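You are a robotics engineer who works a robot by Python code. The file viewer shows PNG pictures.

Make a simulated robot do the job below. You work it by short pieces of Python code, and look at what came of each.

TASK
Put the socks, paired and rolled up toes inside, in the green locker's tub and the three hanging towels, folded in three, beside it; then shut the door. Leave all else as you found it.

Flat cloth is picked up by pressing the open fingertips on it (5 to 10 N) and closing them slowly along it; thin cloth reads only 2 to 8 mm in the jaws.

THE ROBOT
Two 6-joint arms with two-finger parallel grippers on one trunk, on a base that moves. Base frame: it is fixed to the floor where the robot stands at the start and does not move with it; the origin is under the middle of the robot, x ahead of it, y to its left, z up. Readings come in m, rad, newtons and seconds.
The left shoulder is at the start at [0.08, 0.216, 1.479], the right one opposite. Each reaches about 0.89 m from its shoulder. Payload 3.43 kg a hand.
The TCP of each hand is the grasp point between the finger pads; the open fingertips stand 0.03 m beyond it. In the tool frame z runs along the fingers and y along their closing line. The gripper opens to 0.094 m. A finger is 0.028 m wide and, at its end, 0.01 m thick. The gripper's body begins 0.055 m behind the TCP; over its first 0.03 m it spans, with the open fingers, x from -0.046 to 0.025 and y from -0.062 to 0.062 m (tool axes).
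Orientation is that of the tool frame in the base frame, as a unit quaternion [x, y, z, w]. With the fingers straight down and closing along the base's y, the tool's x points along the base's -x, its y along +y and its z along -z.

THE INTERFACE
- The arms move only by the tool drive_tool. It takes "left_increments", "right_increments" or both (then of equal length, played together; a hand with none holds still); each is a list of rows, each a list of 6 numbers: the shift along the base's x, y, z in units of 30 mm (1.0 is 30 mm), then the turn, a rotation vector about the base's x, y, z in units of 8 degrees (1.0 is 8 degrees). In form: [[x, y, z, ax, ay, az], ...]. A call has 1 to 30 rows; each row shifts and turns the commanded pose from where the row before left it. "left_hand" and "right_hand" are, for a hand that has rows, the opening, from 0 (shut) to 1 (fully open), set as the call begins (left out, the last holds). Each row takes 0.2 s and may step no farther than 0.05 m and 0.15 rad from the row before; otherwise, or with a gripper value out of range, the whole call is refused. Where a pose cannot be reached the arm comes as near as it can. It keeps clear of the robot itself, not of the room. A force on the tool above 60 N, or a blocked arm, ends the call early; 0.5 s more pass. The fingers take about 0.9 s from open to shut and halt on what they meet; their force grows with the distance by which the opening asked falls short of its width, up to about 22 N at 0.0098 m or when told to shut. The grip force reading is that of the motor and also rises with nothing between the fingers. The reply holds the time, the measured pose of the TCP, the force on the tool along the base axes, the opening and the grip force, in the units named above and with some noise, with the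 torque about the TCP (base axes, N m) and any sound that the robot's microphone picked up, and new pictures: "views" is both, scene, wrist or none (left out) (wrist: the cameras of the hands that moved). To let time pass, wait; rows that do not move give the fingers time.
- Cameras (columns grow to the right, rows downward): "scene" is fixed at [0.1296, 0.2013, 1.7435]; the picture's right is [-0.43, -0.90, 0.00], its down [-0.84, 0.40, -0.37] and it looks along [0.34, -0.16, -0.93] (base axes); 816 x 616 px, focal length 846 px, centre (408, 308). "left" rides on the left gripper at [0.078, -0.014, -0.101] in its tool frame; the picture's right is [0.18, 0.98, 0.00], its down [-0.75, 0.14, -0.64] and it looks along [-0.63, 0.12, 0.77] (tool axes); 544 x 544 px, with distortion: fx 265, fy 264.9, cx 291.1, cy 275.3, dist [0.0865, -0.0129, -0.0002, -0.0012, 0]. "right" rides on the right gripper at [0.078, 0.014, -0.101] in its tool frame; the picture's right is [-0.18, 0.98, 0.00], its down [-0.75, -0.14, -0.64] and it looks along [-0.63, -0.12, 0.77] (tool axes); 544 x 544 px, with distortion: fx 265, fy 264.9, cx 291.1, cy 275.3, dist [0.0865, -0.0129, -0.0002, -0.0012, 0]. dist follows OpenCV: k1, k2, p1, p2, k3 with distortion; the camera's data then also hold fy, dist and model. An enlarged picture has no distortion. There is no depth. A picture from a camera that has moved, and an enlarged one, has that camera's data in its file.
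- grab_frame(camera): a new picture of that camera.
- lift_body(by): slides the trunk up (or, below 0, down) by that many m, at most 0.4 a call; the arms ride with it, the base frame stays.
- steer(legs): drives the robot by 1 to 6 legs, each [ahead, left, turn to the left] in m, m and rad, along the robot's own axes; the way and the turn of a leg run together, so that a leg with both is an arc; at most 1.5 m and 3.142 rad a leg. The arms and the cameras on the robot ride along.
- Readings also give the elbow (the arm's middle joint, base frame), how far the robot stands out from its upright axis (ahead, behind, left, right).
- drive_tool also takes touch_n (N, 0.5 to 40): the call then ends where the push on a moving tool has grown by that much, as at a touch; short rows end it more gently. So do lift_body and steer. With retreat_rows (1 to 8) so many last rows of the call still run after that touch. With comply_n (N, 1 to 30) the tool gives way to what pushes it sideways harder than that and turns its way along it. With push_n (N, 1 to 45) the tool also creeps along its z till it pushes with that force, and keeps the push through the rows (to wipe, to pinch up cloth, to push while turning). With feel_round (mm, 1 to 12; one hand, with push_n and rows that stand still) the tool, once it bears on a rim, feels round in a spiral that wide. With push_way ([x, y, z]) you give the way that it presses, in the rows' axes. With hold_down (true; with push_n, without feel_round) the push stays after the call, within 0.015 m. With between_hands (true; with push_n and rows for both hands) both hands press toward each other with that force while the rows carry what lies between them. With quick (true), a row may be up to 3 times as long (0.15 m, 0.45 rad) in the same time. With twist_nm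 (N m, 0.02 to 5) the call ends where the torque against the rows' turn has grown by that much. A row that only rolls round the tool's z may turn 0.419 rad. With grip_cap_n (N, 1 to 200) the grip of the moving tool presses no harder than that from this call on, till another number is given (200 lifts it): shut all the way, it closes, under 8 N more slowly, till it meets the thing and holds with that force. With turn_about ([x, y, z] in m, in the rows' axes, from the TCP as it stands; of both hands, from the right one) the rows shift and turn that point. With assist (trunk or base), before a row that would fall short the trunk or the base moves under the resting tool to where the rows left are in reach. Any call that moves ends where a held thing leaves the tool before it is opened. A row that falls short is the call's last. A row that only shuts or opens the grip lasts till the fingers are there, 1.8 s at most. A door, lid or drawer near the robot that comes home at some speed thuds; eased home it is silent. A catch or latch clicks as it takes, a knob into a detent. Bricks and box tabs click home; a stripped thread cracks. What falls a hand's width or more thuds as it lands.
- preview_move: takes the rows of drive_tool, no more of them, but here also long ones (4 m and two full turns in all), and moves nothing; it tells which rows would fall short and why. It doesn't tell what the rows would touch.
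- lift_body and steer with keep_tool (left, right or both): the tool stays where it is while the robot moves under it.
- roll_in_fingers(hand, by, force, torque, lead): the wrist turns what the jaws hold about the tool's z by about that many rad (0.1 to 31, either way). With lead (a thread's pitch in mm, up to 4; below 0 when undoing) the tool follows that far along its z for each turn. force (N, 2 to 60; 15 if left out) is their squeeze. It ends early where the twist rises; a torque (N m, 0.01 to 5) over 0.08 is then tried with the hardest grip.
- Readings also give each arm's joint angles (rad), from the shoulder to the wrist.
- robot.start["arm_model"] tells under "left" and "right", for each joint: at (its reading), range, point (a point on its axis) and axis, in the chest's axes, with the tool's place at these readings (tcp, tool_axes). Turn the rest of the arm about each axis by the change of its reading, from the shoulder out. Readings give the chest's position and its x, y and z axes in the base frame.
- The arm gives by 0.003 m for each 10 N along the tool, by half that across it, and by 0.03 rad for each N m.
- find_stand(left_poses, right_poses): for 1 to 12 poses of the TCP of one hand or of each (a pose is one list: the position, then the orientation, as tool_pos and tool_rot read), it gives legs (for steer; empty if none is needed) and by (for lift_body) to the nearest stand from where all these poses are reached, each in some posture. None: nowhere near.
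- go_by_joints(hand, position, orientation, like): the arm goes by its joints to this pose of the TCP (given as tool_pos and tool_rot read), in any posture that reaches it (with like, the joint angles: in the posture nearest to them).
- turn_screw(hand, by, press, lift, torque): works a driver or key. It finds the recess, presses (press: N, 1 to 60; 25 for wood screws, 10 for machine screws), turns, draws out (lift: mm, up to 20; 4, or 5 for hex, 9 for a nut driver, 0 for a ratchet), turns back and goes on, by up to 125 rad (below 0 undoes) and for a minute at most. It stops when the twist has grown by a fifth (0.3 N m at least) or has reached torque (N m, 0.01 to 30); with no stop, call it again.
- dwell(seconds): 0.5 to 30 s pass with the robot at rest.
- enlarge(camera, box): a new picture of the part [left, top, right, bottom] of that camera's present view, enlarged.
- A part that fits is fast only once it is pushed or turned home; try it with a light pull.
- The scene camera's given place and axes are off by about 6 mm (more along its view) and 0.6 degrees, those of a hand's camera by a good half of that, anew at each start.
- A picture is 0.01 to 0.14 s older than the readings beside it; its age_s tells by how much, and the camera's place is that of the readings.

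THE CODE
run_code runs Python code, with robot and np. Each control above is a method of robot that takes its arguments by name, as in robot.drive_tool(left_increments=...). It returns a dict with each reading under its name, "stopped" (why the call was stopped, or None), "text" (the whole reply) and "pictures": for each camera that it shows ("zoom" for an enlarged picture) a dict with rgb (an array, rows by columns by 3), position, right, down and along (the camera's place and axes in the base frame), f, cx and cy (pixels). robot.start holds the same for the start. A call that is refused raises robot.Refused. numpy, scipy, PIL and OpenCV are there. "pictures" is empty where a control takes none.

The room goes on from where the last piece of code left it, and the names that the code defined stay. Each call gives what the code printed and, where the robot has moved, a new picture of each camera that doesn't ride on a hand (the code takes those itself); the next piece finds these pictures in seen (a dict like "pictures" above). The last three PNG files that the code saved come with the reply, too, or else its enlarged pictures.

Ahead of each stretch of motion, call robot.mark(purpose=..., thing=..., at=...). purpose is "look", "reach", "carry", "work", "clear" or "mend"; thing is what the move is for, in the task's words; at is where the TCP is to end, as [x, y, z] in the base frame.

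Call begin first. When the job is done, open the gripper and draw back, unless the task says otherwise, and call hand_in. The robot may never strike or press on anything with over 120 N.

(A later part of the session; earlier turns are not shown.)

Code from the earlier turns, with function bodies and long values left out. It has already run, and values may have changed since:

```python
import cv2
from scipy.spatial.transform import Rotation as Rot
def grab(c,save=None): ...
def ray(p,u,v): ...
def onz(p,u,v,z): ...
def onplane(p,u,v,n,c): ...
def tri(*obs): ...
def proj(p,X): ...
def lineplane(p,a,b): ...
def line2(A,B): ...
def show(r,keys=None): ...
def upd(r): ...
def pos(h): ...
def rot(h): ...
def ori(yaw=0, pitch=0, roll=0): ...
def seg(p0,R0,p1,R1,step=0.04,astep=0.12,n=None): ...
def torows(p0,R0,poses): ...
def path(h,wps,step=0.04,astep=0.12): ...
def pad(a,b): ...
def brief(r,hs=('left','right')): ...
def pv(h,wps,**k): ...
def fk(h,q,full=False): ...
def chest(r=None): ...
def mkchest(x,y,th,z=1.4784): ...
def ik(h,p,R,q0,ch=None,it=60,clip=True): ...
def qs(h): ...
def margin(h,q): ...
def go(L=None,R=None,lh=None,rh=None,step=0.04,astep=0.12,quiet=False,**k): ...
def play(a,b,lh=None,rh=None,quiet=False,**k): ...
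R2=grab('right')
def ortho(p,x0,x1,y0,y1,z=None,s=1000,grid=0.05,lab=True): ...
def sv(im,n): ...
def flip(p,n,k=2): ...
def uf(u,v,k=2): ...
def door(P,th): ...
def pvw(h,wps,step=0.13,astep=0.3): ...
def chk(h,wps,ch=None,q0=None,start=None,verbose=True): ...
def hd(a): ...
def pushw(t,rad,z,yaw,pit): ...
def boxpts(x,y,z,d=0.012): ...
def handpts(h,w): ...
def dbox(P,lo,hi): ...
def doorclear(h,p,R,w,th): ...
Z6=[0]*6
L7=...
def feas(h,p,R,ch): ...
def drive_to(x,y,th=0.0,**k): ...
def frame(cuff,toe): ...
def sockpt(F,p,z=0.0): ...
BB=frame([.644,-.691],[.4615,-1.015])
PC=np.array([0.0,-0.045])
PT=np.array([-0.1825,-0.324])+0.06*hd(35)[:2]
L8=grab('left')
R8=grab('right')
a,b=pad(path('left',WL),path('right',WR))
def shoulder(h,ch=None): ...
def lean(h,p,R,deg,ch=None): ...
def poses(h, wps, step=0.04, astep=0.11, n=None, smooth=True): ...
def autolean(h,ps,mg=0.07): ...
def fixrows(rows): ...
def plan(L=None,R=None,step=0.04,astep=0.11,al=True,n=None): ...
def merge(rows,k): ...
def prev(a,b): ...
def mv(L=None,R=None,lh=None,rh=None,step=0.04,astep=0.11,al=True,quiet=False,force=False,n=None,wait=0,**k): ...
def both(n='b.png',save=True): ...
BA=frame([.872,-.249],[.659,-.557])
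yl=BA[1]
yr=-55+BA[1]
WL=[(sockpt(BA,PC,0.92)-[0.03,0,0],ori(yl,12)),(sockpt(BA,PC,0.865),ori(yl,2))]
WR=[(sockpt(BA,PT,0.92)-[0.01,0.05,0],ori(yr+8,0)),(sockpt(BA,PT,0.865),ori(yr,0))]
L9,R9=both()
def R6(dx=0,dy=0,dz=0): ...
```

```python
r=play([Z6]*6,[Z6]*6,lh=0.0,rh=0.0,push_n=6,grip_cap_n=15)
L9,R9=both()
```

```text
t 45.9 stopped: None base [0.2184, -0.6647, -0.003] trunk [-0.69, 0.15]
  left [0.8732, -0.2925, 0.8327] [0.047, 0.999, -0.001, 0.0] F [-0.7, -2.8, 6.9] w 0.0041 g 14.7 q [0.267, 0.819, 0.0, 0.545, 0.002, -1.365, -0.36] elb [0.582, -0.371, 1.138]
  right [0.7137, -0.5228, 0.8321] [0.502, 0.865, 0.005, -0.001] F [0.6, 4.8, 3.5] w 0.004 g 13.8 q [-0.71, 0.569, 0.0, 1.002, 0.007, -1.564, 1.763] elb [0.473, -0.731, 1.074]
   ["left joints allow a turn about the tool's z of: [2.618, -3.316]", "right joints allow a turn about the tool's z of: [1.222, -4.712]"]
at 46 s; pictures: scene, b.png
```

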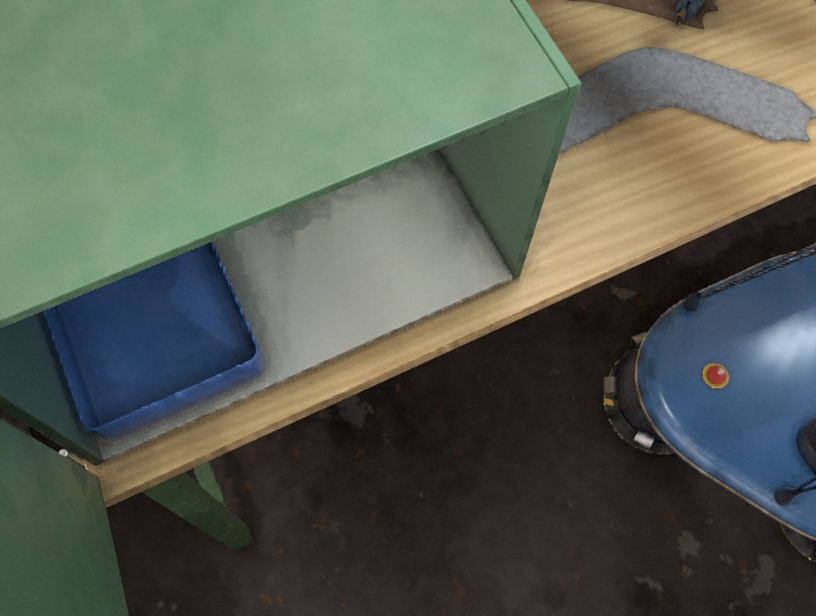

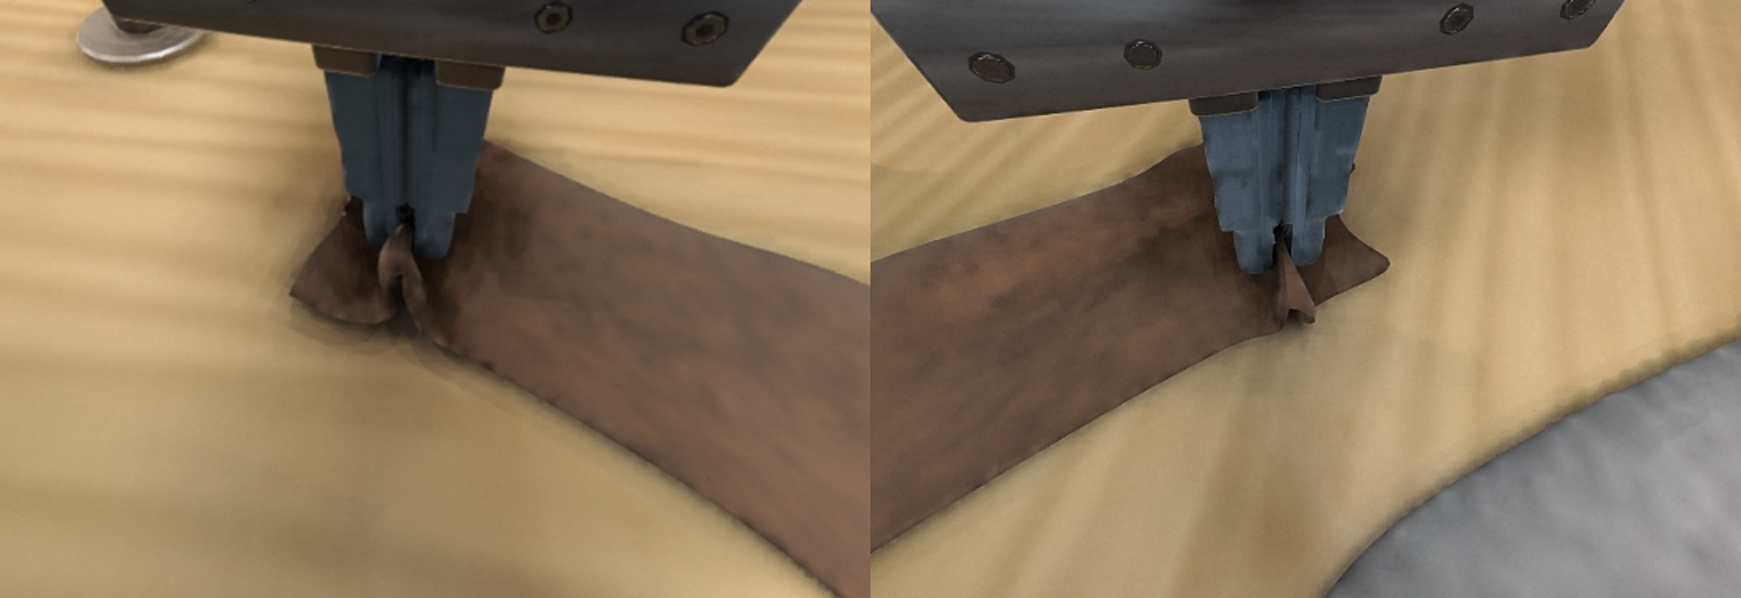

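```python
PCi=PC+[0,-0.022];PTi=PT+0.022*hd(35)[:2]
def lerpF(A,B,t): return (np.array(A[0])*(1-t)+np.array(B[0])*t,A[1]*(1-t)+B[1]*t)
def holdW(F,z,off=(0,0),pc=None,pt=None):
    o=np.array([off[0],off[1],0])
    return (sockpt(F,PCi if pc is None else pc,z)+o,ori(F[1],0)),(sockpt(F,PTi if pt is None else pt,z)+o,ori(F[1]-55,0))
robot.mark(purpose='carry',thing='the far brown sock, onto its mate',at=list(sockpt(BB,PCi,0.84)))
w1=holdW(BA,0.86,(-0.005,-0.005));w2=holdW(lerpF(BA,BB,0.12),0.925);w3=holdW(lerpF(BA,BB,0.5),0.935)
mv([w1[0]+(0.015,),w2[0]+(0.025,),w3[0]+(0.03,)],[w1[1]+(0.015,),w2[1]+(0.025,),w3[1]+(0.03,)])
L9,R9=both()
```

```text
left ends leaning by 8.0
right ends leaning by 12.0
t 49.1 stopped: None base [0.2184, -0.6647, -0.003] trunk [-0.69, 0.15]
  left [0.7536, -0.5361, 0.9299] [0.026, 0.997, -0.011, 0.069] F [-0.1, 0.2, -2.7] w 0.0039 g 14.6 q [-0.194, 0.271, 0.0, 1.78, -0.002, -1.911, 0.143] elb [0.432, -0.473, 1.019]
  right [0.6304, -0.742, 0.9315] [0.482, 0.871, 0.079, 0.063] F [-1.3, 2.2, 0.3] w 0.0039 g 14.1 q [-0.394, -0.031, 0.0, 2.161, 0.0, -1.929, 1.403] elb [0.325, -0.869, 0.995]
   ["left joints allow a turn about the tool's z of: [3.142, -2.793]", "right joints allow a turn about the tool's z of: [1.571, -4.363]"]
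at 49 s; pictures: scene, b.png
```

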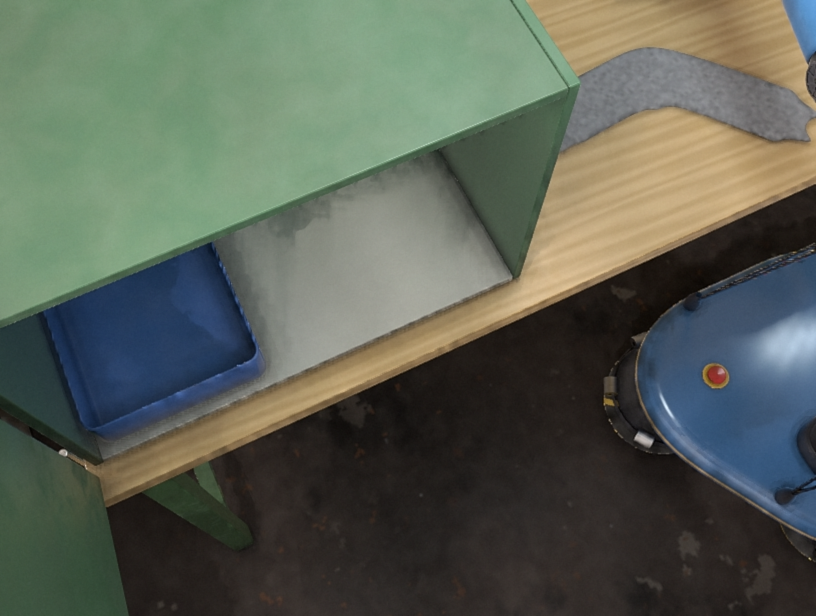

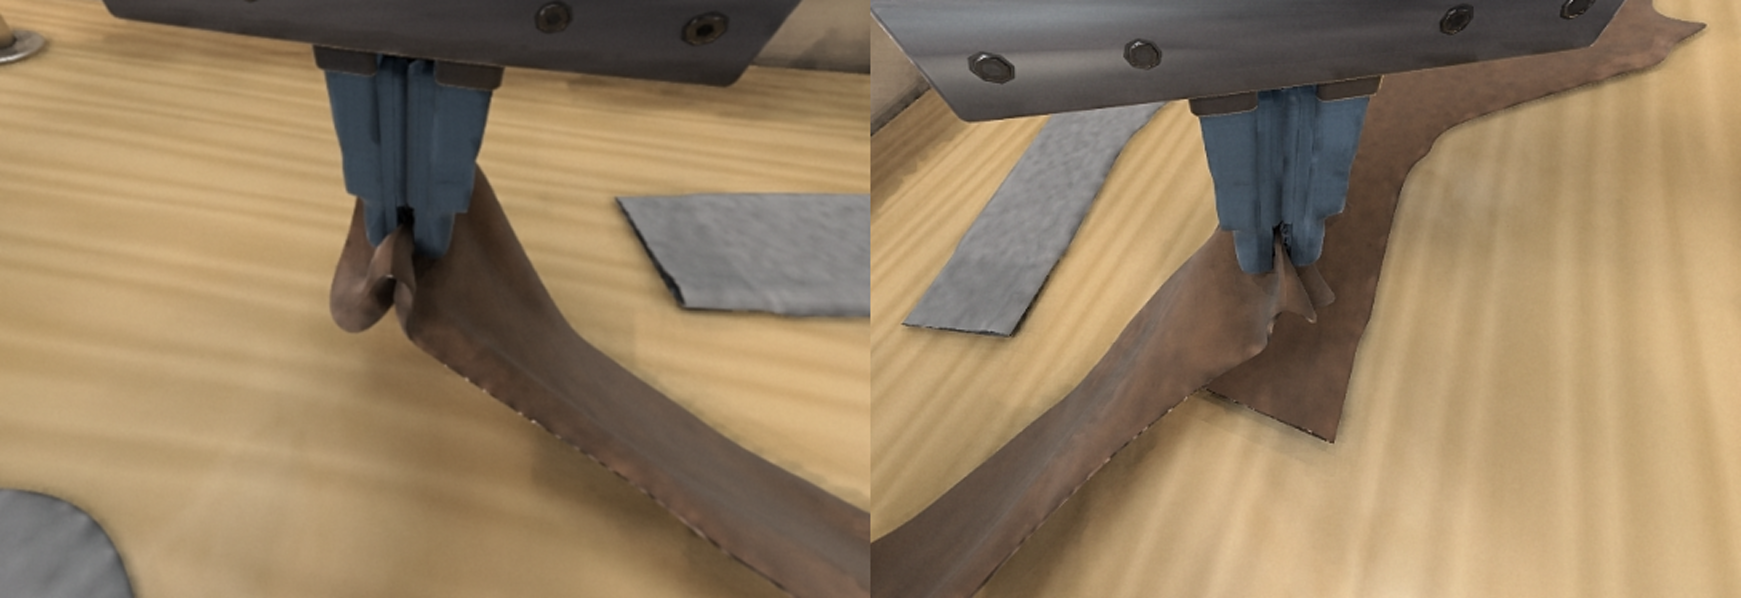

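```python
def full(l,r,n='b.png',k=1.5):
    sv(cv2.resize(np.hstack([l['rgb'][::-1,::-1],r['rgb'][::-1,::-1]]),None,fx=k,fy=k,interpolation=cv2.INTER_CUBIC),n)
full(L9,R9)
sv(ortho(R9,0.40,0.9,-1.1,-0.55,z=0.804,s=1800,grid=0.02),'o1.png')
```

```text
at 49 s; pictures: b.png, o1.png
```

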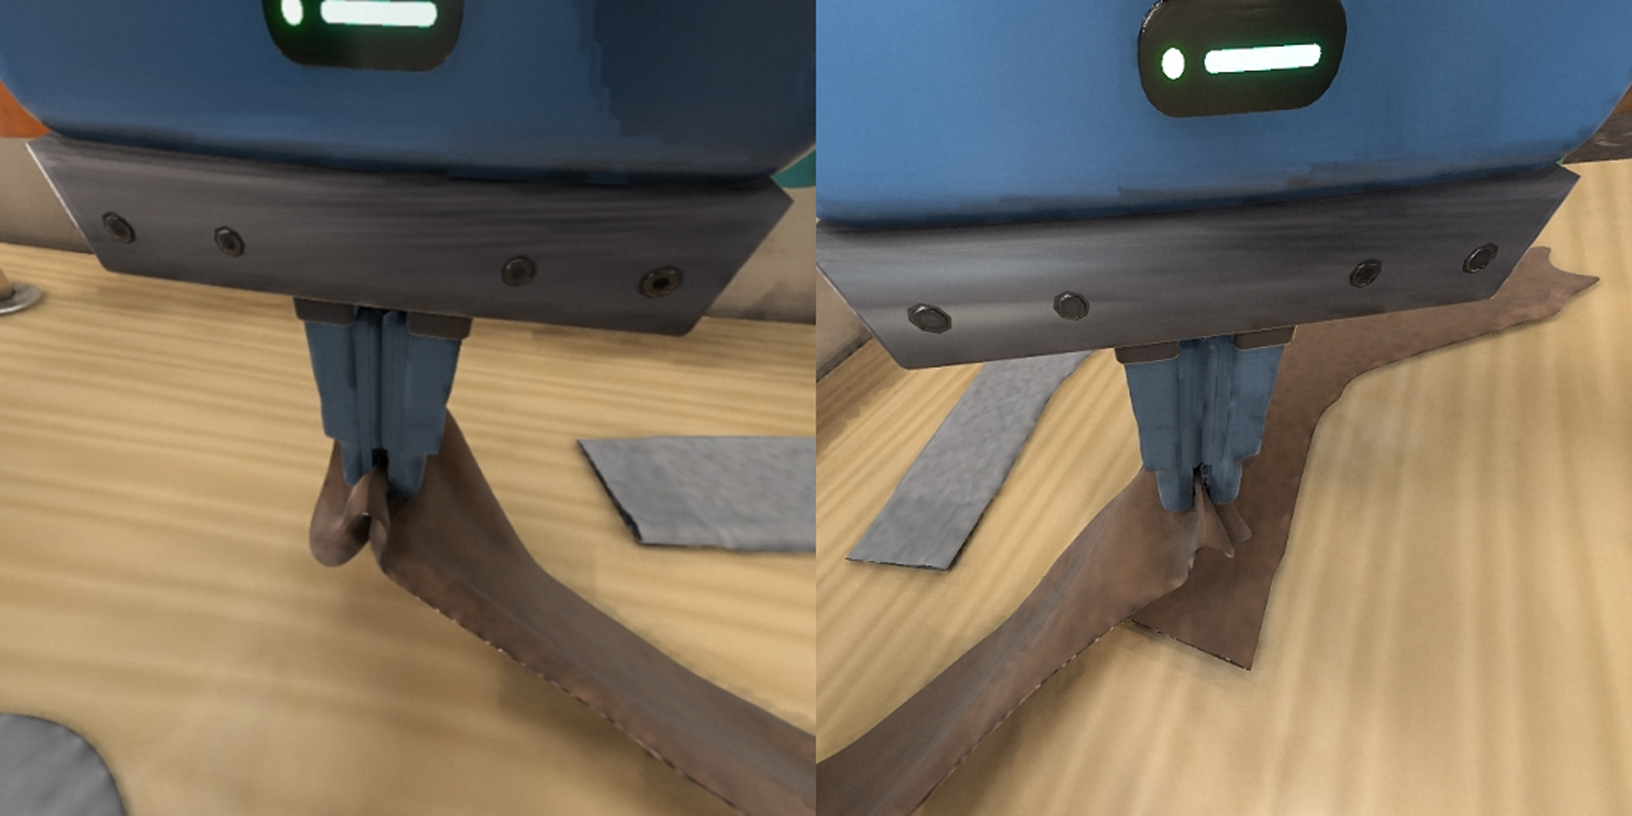

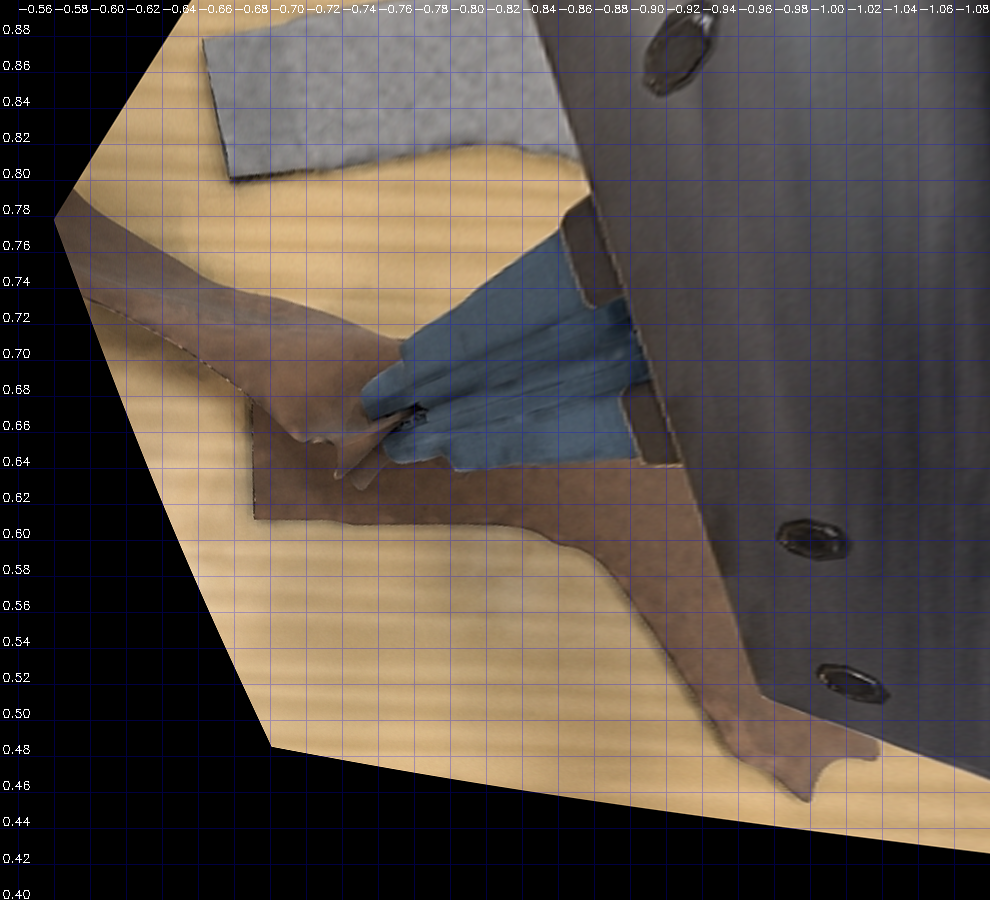

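```python
BB=frame([.648,-.690],[.464,-1.014])
def nrm(F): return hd(F[1]-28.7)[:2]
w1=holdW(lerpF(BA,BB,0.7),0.955,0.03*nrm(BB));w2=holdW(BB,0.952,0.072*nrm(BB));w3=holdW(BB,0.925,0.066*nrm(BB));w4=holdW(BB,0.862,0.012*nrm(BB))
mv([w1[0]+(0.03,),w2[0]+(0.025,),w3[0]+(0.012,),w4[0]+(0.014,)],[w1[1]+(0.03,),w2[1]+(0.025,),w3[1]+(0.012,),w4[1]+(0.014,)])
L9,R9=both(save=False);full(L9,R9)
```

```text
t 53.5 stopped: None base [0.2184, -0.6647, -0.003] trunk [-0.69, 0.15]
  left [0.658, -0.7632, 0.8622] [0.002, 1.0, 0.0, 0.001] F [0.9, 0.5, -1.6] w 0.0039 g 14.7 q [-0.726, 0.347, 0.0, 1.456, -0.002, -1.801, 0.724] elb [0.42, -0.552, 1.031]
  right [0.5425, -0.9733, 0.8614] [0.462, 0.887, -0.002, 0.001] F [-0.6, 2.1, 0.6] w 0.0039 g 13.4 q [0.372, -0.25, 0.0, 2.152, -0.003, -1.901, 0.586] elb [0.251, -0.859, 0.998]
   ["left joints allow a turn about the tool's z of: [3.665, -2.269]", "right joints allow a turn about the tool's z of: [2.269, -3.491]"]
at 53 s; pictures: scene, b.png
```

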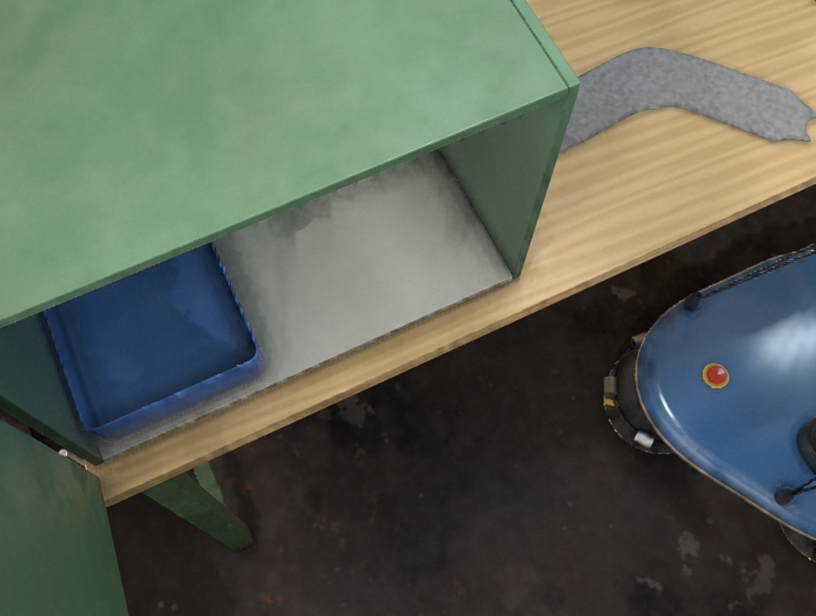

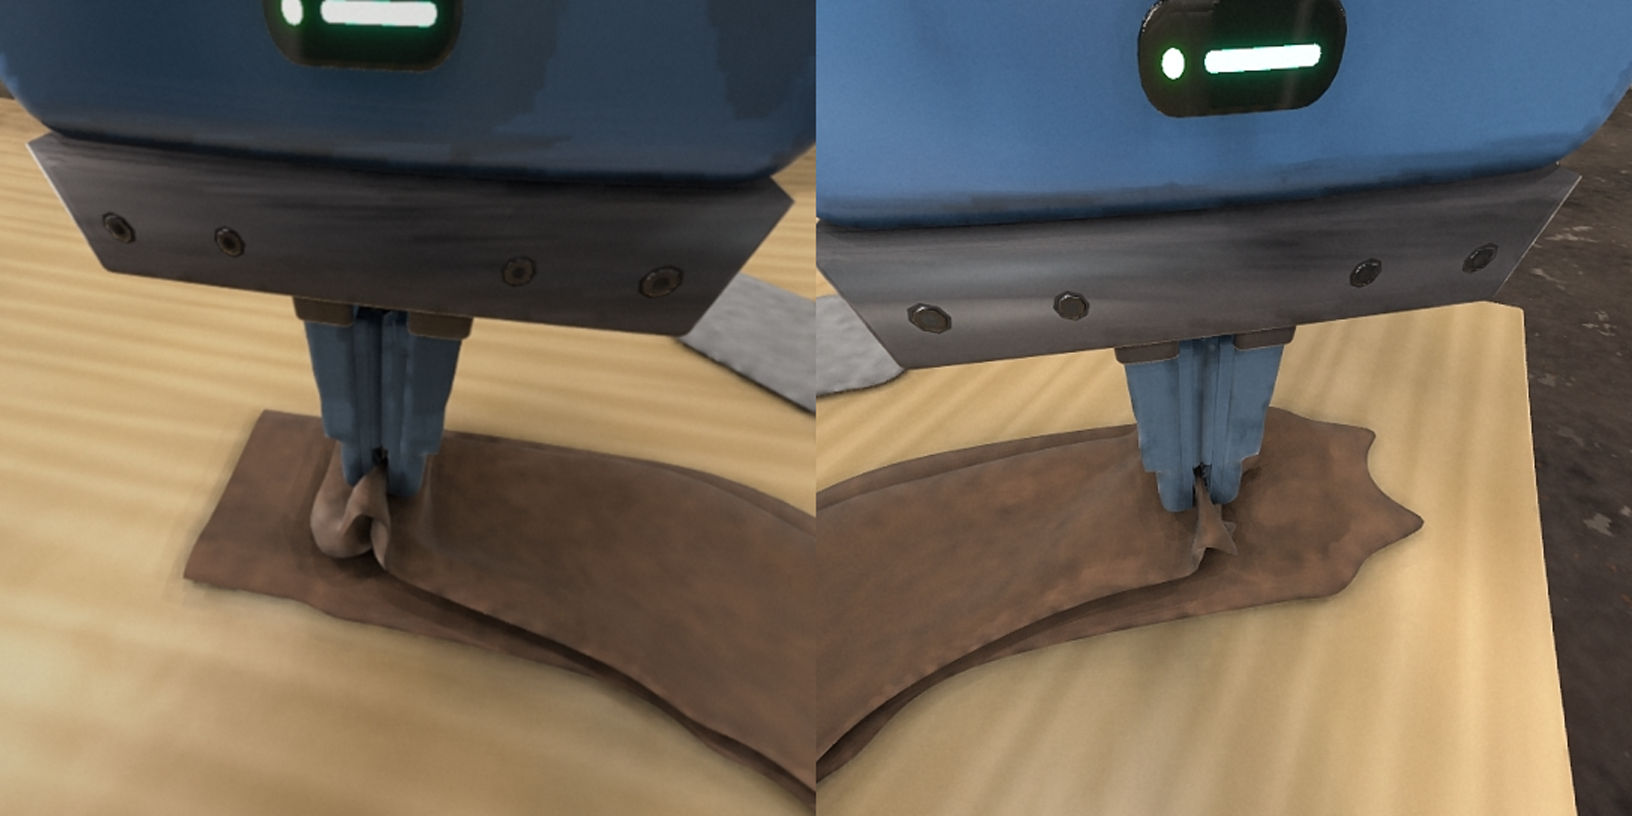

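```python
def zoom(c,box):  # box in the 2x flipped picture's scale k
    p=robot.enlarge(camera=c,box=[int(x) for x in box])['pictures']['zoom'];return p
def zf(c,box,k=1.5,off=0):
    l,t,r,b=box;return zoom(c,[544-(r-off)/k,544-b/k,544-(l-off)/k,544-t/k])
def zpair(bl=(230,380,530,680),br=(240,380,540,680),n='z.png'):
    a=zf('left',bl);b=zf('right',br);sv(cv2.resize(np.hstack([a['rgb'][::-1,::-1],b['rgb'][::-1,::-1]]),None,fx=1.4,fy=1.4,interpolation=cv2.INTER_CUBIC),n);return a,b
zpair();
```

```text
at 53 s; pictures: z.png
```

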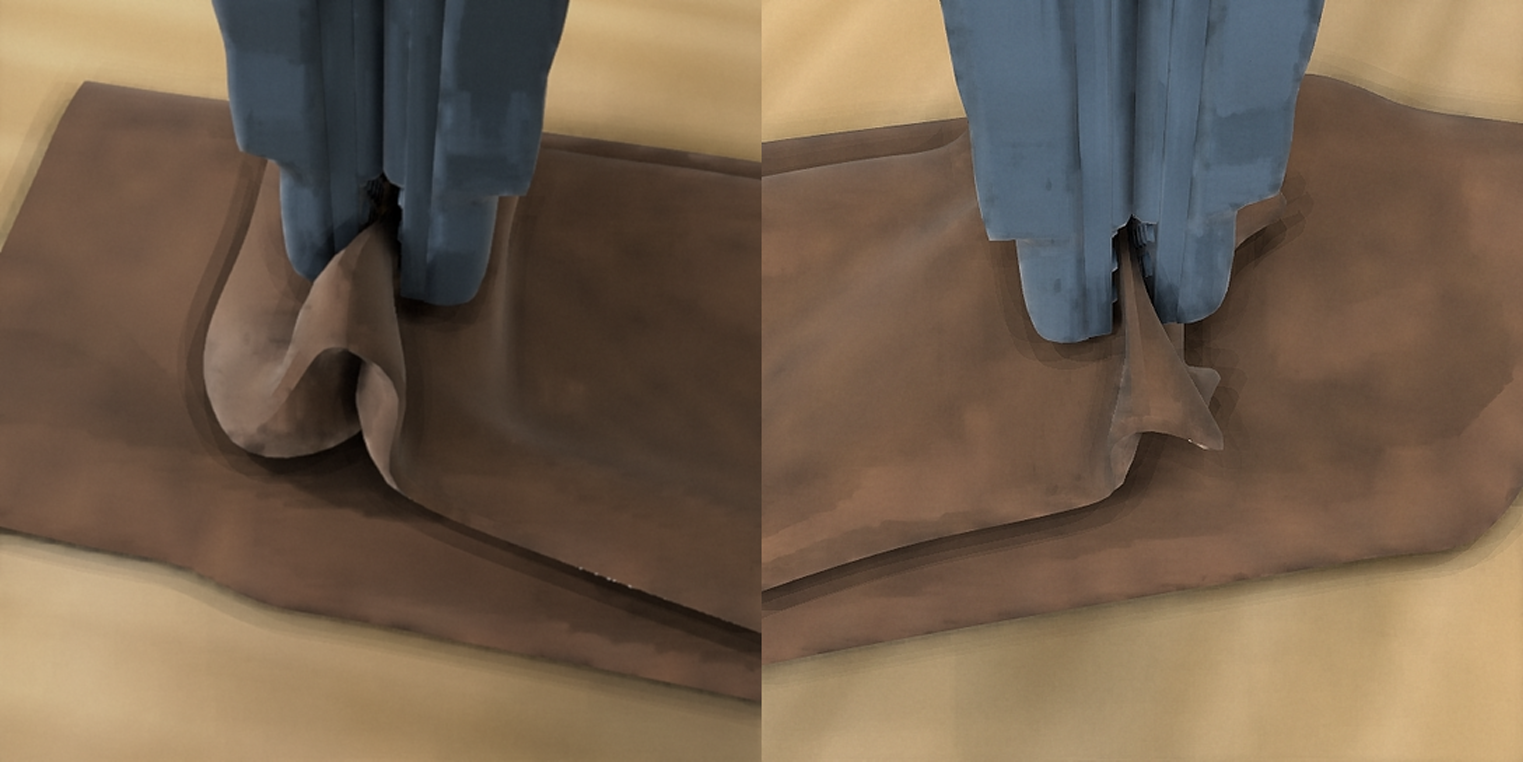

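```python
def holdI(F,z,inw,off=(0,0)): return holdW(F,z,off,PC+[0,-inw],PT+inw*hd(35)[:2])
w1=holdI(BB,0.852,0.028,0.005*nrm(BB));w2=holdI(BB,0.841,0.038);w3=holdI(BB,0.837,0.036)
mv([w[0]+(0.008,) for w in(w1,w2,w3)],[w[1]+(0.008,) for w in(w1,w2,w3)])
zpair();
```

```text
t 54.8 stopped: None base [0.2185, -0.6647, -0.003] trunk [-0.69, 0.15]
  left [0.6473, -0.7709, 0.8378] [0.002, 1.0, 0.0, 0.002] F [0.9, -0.4, 0.2] w 0.0039 g 14.7 q [-0.752, 0.333, 0.0, 1.398, -0.002, -1.73, 0.75] elb [0.414, -0.552, 1.028]
  right [0.5425, -0.9583, 0.8379] [0.462, 0.887, 0.003, 0.002] F [-0.4, 2.7, 1.1] w 0.0039 g 13.6 q [0.323, -0.278, 0.0, 2.098, 0.005, -1.819, 0.637] elb [0.241, -0.858, 1.0]
   ["left joints allow a turn about the tool's z of: [3.665, -2.094]", "right joints allow a turn about the tool's z of: [2.269, -3.491]"]
at 55 s; pictures: scene, z.png
```

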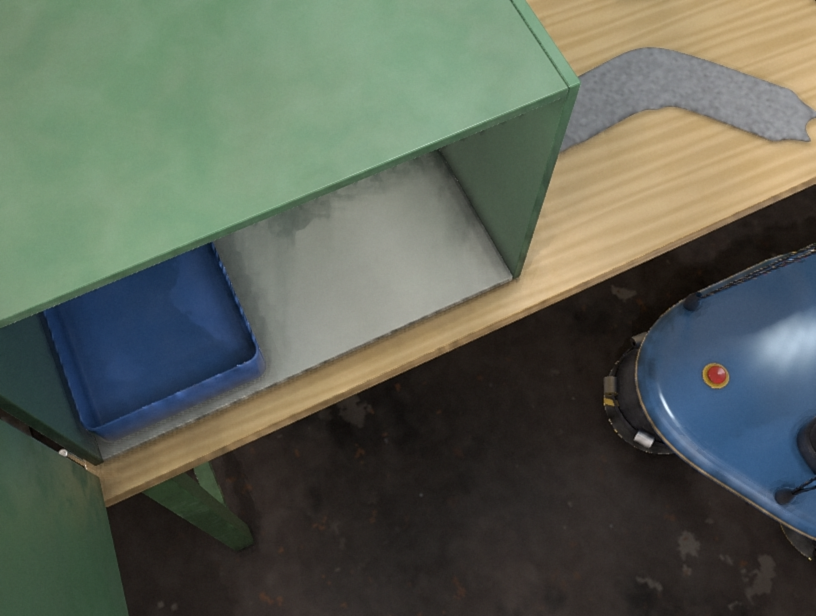

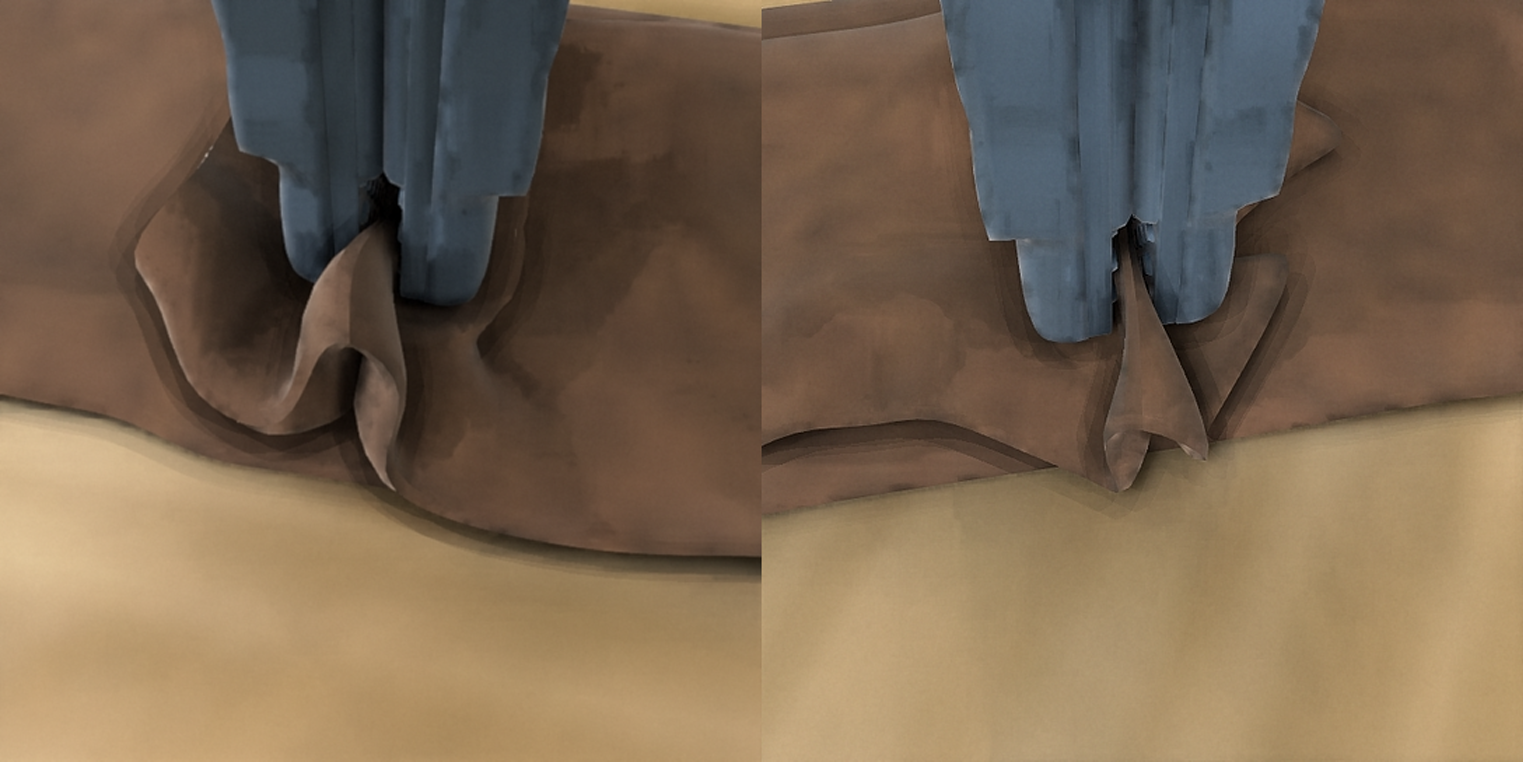

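```python
w1=holdI(BB,0.8348,0.028)
mv([w1[0]+(0.005,)],[w1[1]+(0.005,)])
w2=holdI(BB,0.8348,0.0)
mv([w2[0]],[w2[1]],lh=0.55,rh=0.55,n=3)
L9,R9=both(save=False);full(L9,R9)
```

```text
t 55.6 stopped: None base [0.2184, -0.6647, -0.003] trunk [-0.69, 0.15]
  left [0.6478, -0.7645, 0.8361] [-0.003, 1.0, -0.001, -0.002] F [0.4, -2.7, 3.7] w 0.0039 g 14.6 q [-0.74, 0.325, 0.0, 1.407, 0.003, -1.733, 0.747] elb [0.413, -0.549, 1.027]
  right [0.5375, -0.963, 0.8351] [0.462, 0.887, -0.001, -0.002] F [2.7, 4.7, 2.8] w 0.0039 g 13.2 q [0.342, -0.281, 0.0, 2.093, 0.0, -1.817, 0.616] elb [0.24, -0.856, 1.0]
   ["left joints allow a turn about the tool's z of: [3.665, -2.269]", "right joints allow a turn about the tool's z of: [2.269, -3.491]"]
t 56.6 stopped: None base [0.2184, -0.6646, -0.003] trunk [-0.69, 0.15]
  left [0.6474, -0.7341, 0.8352] [0.003, 1.0, -0.001, -0.002] F [-0.3, -0.3, 5.2] w 0.0512 g 0.0 q [-0.691, 0.265, 0.0, 1.489, 0.003, -1.756, 0.688] elb [0.403, -0.531, 1.019]
  right [0.5125, -0.979, 0.8348] [0.465, 0.885, 0.001, 0.0] F [-0.1, 3.4, -1.2] w 0.0517 g 0.1 q [0.445, -0.332, 0.0, 2.131, 0.002, -1.799, 0.52] elb [0.226, -0.842, 1.004]
   ["left joints allow a turn about the tool's z of: [3.665, -2.269]", "right joints allow a turn about the tool's z of: [2.443, -3.491]"]
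at 57 s; pictures: scene, b.png
```

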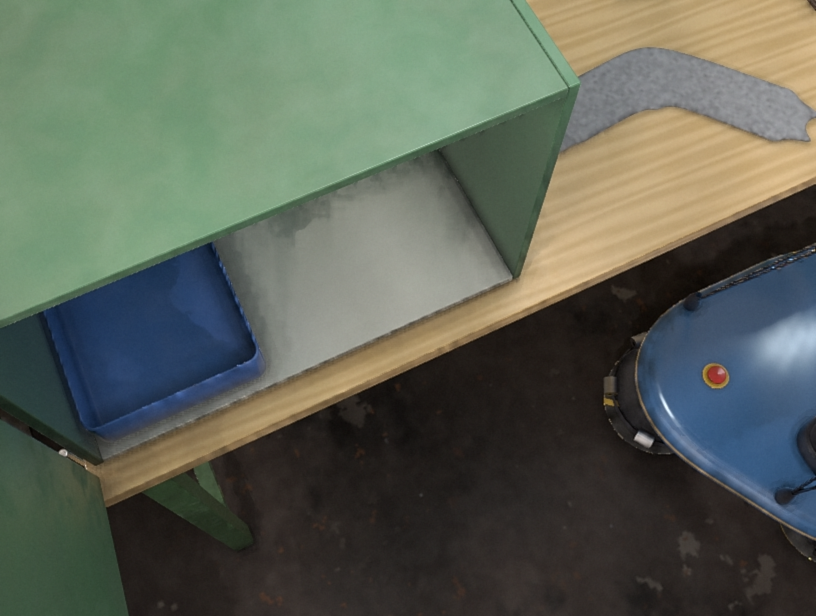

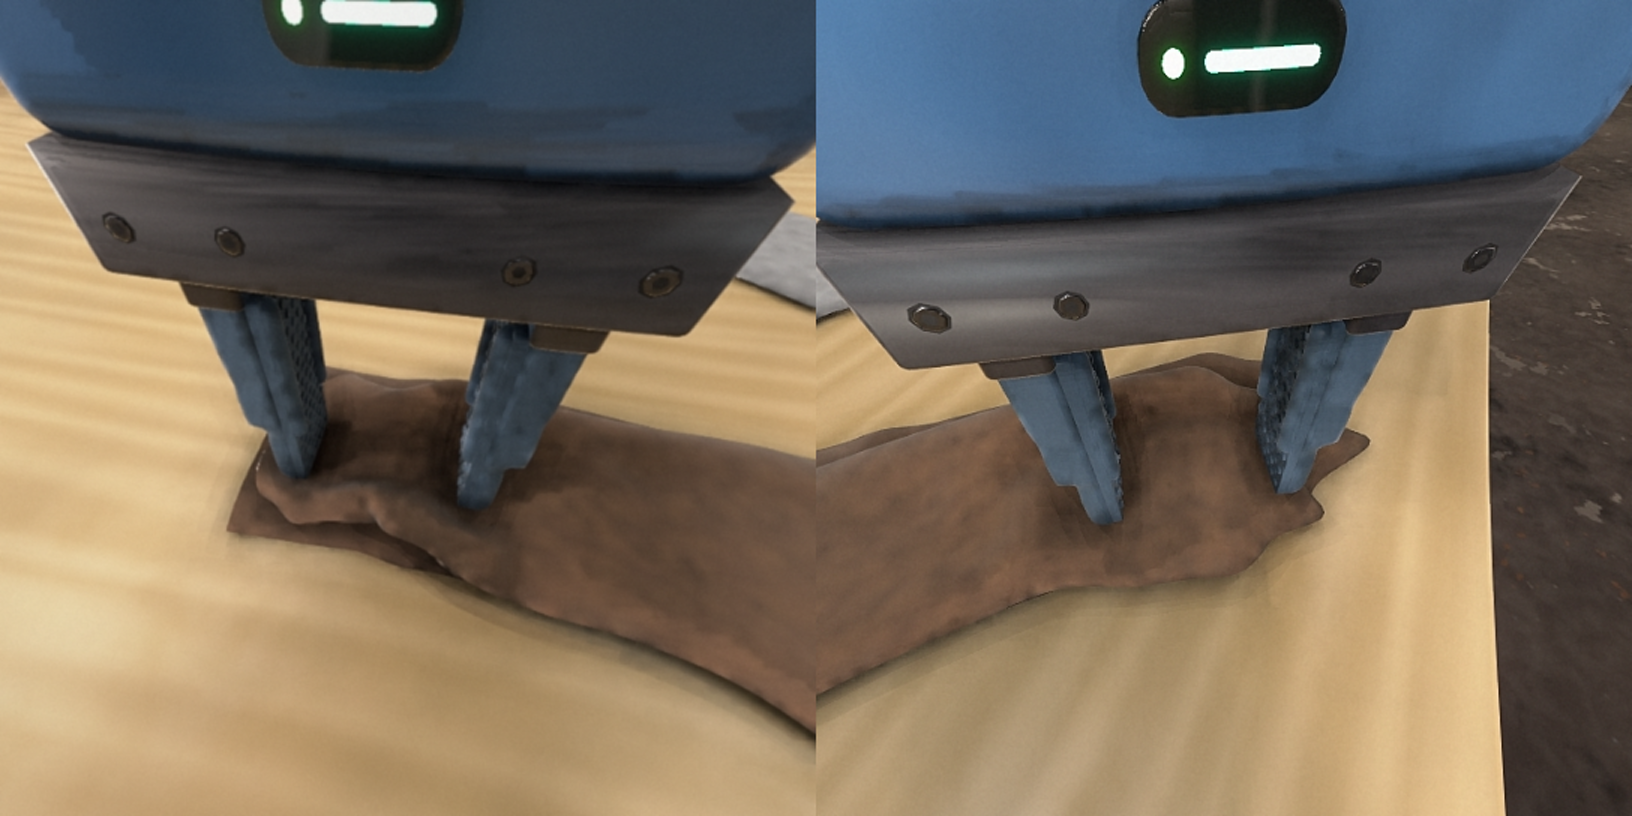

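```python
GB=frame([.837,-.674],[.711,-1.026]);PC=np.array([0.0,-0.043]);PT=np.array([-0.1825,-0.324])+0.056*hd(35)[:2]
robot.mark(purpose='reach',thing='the far grey sock',at=list(sockpt(GB,PC,0.832)))
wl,wr=holdI(GB,0.862,0)
mv([(pos('left')+[0,0,0.03],None,0.02),(pos('left')+[0.05,0,0.075],ori(2,6))],[(pos('right')+[0,0,0.03],None,0.02),(pos('right')+[0.08,0,0.07],ori(-52,0))],quiet=True)
La,Ra=both(save=False)
mv([(wl[0]+[-0.03,0,0.03],ori(GB[1],6)),(wl[0],ori(GB[1],3))],[(wr[0]+[-0.04,0,0.03],wr[1]),wr])
L9,R9=both(save=False);full(La,Ra)
sv(np.hstack([ortho(L9,0.72,0.95,-0.84,-0.60,z=0.804,s=2500,grid=0.02),ortho(R9,0.64,0.87,-1.10,-0.86,z=0.804,s=2500,grid=0.02)]),'o1.png')
```

```text
right ends leaning by 8.0
t 60.2 stopped: None base [0.2184, -0.6646, -0.003] trunk [-0.69, 0.15]
  left [0.8438, -0.7158, 0.8626] [-0.087, 0.996, 0.0, 0.027] F [-0.7, -1.0, -1.5] w 0.0517 g 0.0 q [-0.468, 0.785, 0.0, 0.707, -0.028, -1.449, 0.648] elb [0.554, -0.575, 1.129]
  right [0.7505, -0.9836, 0.8619] [0.382, 0.924, -0.002, 0.001] F [-1.6, 1.4, 0.7] w 0.0518 g 0.1 q [0.227, 0.307, 0.0, 1.511, -0.005, -1.819, 0.555] elb [0.442, -0.911, 1.025]
   ["left joints allow a turn about the tool's z of: [3.665, -2.269]", "right joints allow a turn about the tool's z of: [2.443, -3.491]"]
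at 60 s; pictures: scene, b.png, o1.png
```

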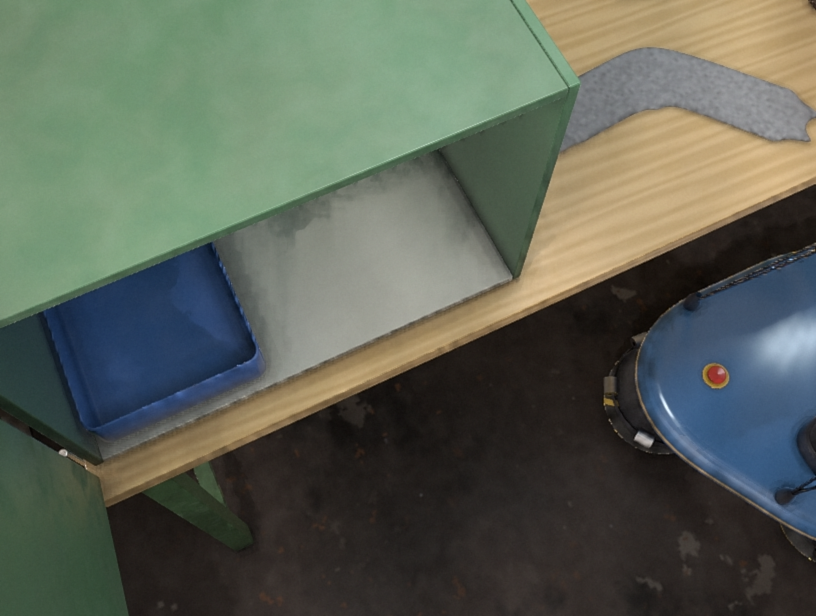

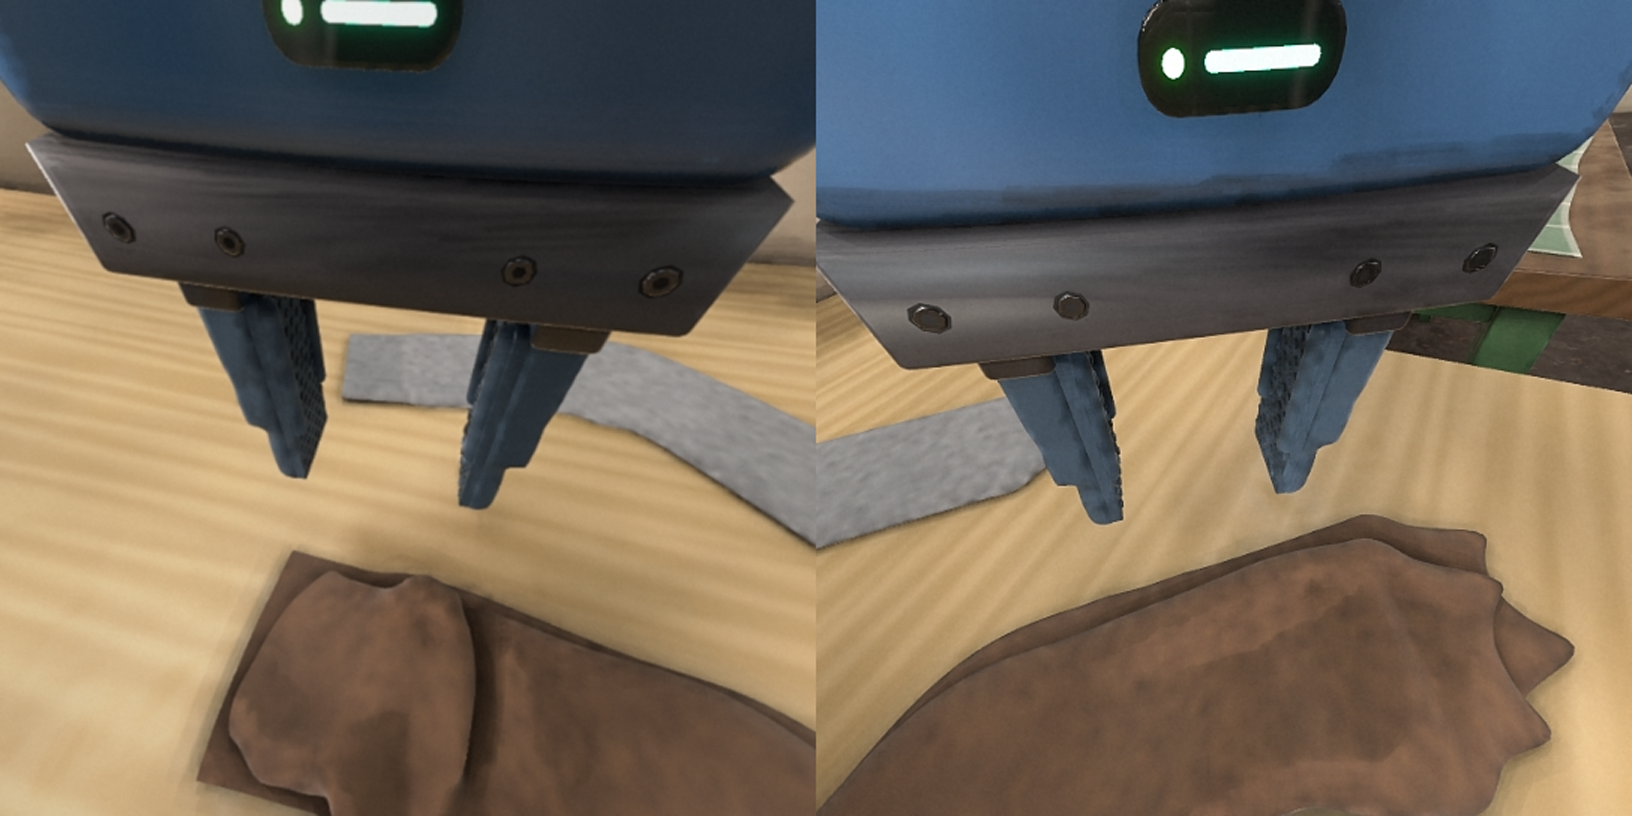

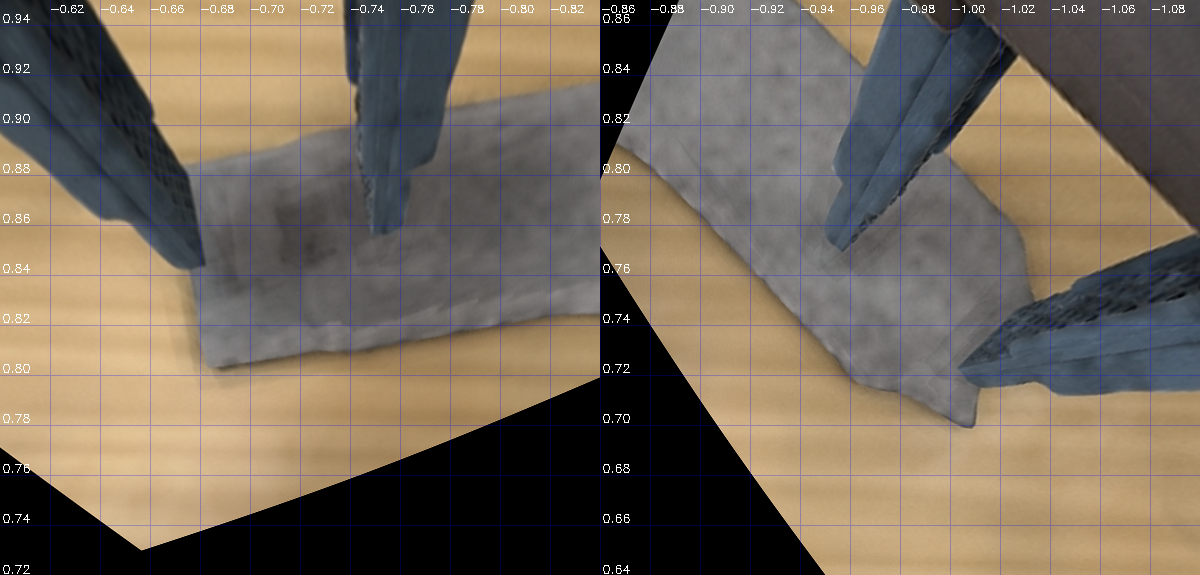

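```python
GB=frame([.842,-.673],[.714,-1.028]);GA=frame([.620,-.222],[.472,-.566])
wl,wr=holdI(GB,0.837,0)
mv([wl+(0.012,)],[wr+(0.012,)],quiet=True)
play([Z6]*2,[Z6]*2,push_n=7)
r=play([Z6]*2,[Z6]*2,lh=0.0,rh=0.0,push_n=6,grip_cap_n=15)
zpair();
```

```text
left ends leaning by 2.0
t 62.7 stopped: None base [0.2184, -0.6647, -0.003] trunk [-0.69, 0.15]
  left [0.8489, -0.7165, 0.8331] [-0.084, 0.996, -0.006, 0.015] F [-0.1, 0.7, 6.5] w 0.0518 g 0.5 q [-0.457, 0.974, 0.0, 0.232, -0.005, -1.175, 0.628] elb [0.589, -0.589, 1.186]
  right [0.7559, -0.9843, 0.8339] [0.386, 0.923, 0.002, 0.002] F [-0.3, 1.3, 1.1] w 0.0518 g 0.1 q [0.229, 0.314, 0.0, 1.414, 0.003, -1.724, 0.564] elb [0.445, -0.912, 1.026]
   ["left joints allow a turn about the tool's z of: [3.491, -2.269]", "right joints allow a turn about the tool's z of: [2.443, -3.491]"]
t 66.3 stopped: None base [0.2184, -0.6647, -0.003] trunk [-0.69, 0.15]
  left [0.8494, -0.7167, 0.833] [-0.083, 0.996, -0.01, 0.015] F [-0.5, -1.4, 6.8] w 0.0046 g 13.4 q [-0.456, 0.979, 0.0, 0.218, 0.002, -1.164, 0.621] elb [0.591, -0.589, 1.187]
  right [0.757, -0.9843, 0.8322] [0.387, 0.922, 0.002, 0.001] F [-0.4, 3.3, 4.7] w 0.0039 g 13.7 q [0.229, 0.319, 0.0, 1.401, 0.003, -1.719, 0.567] elb [0.446, -0.912, 1.026]
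   ["left joints allow a turn about the tool's z of: [3.491, -2.269]", "right joints allow a turn about the tool's z of: [2.443, -3.491]"]
at 66 s; pictures: scene, z.png
```

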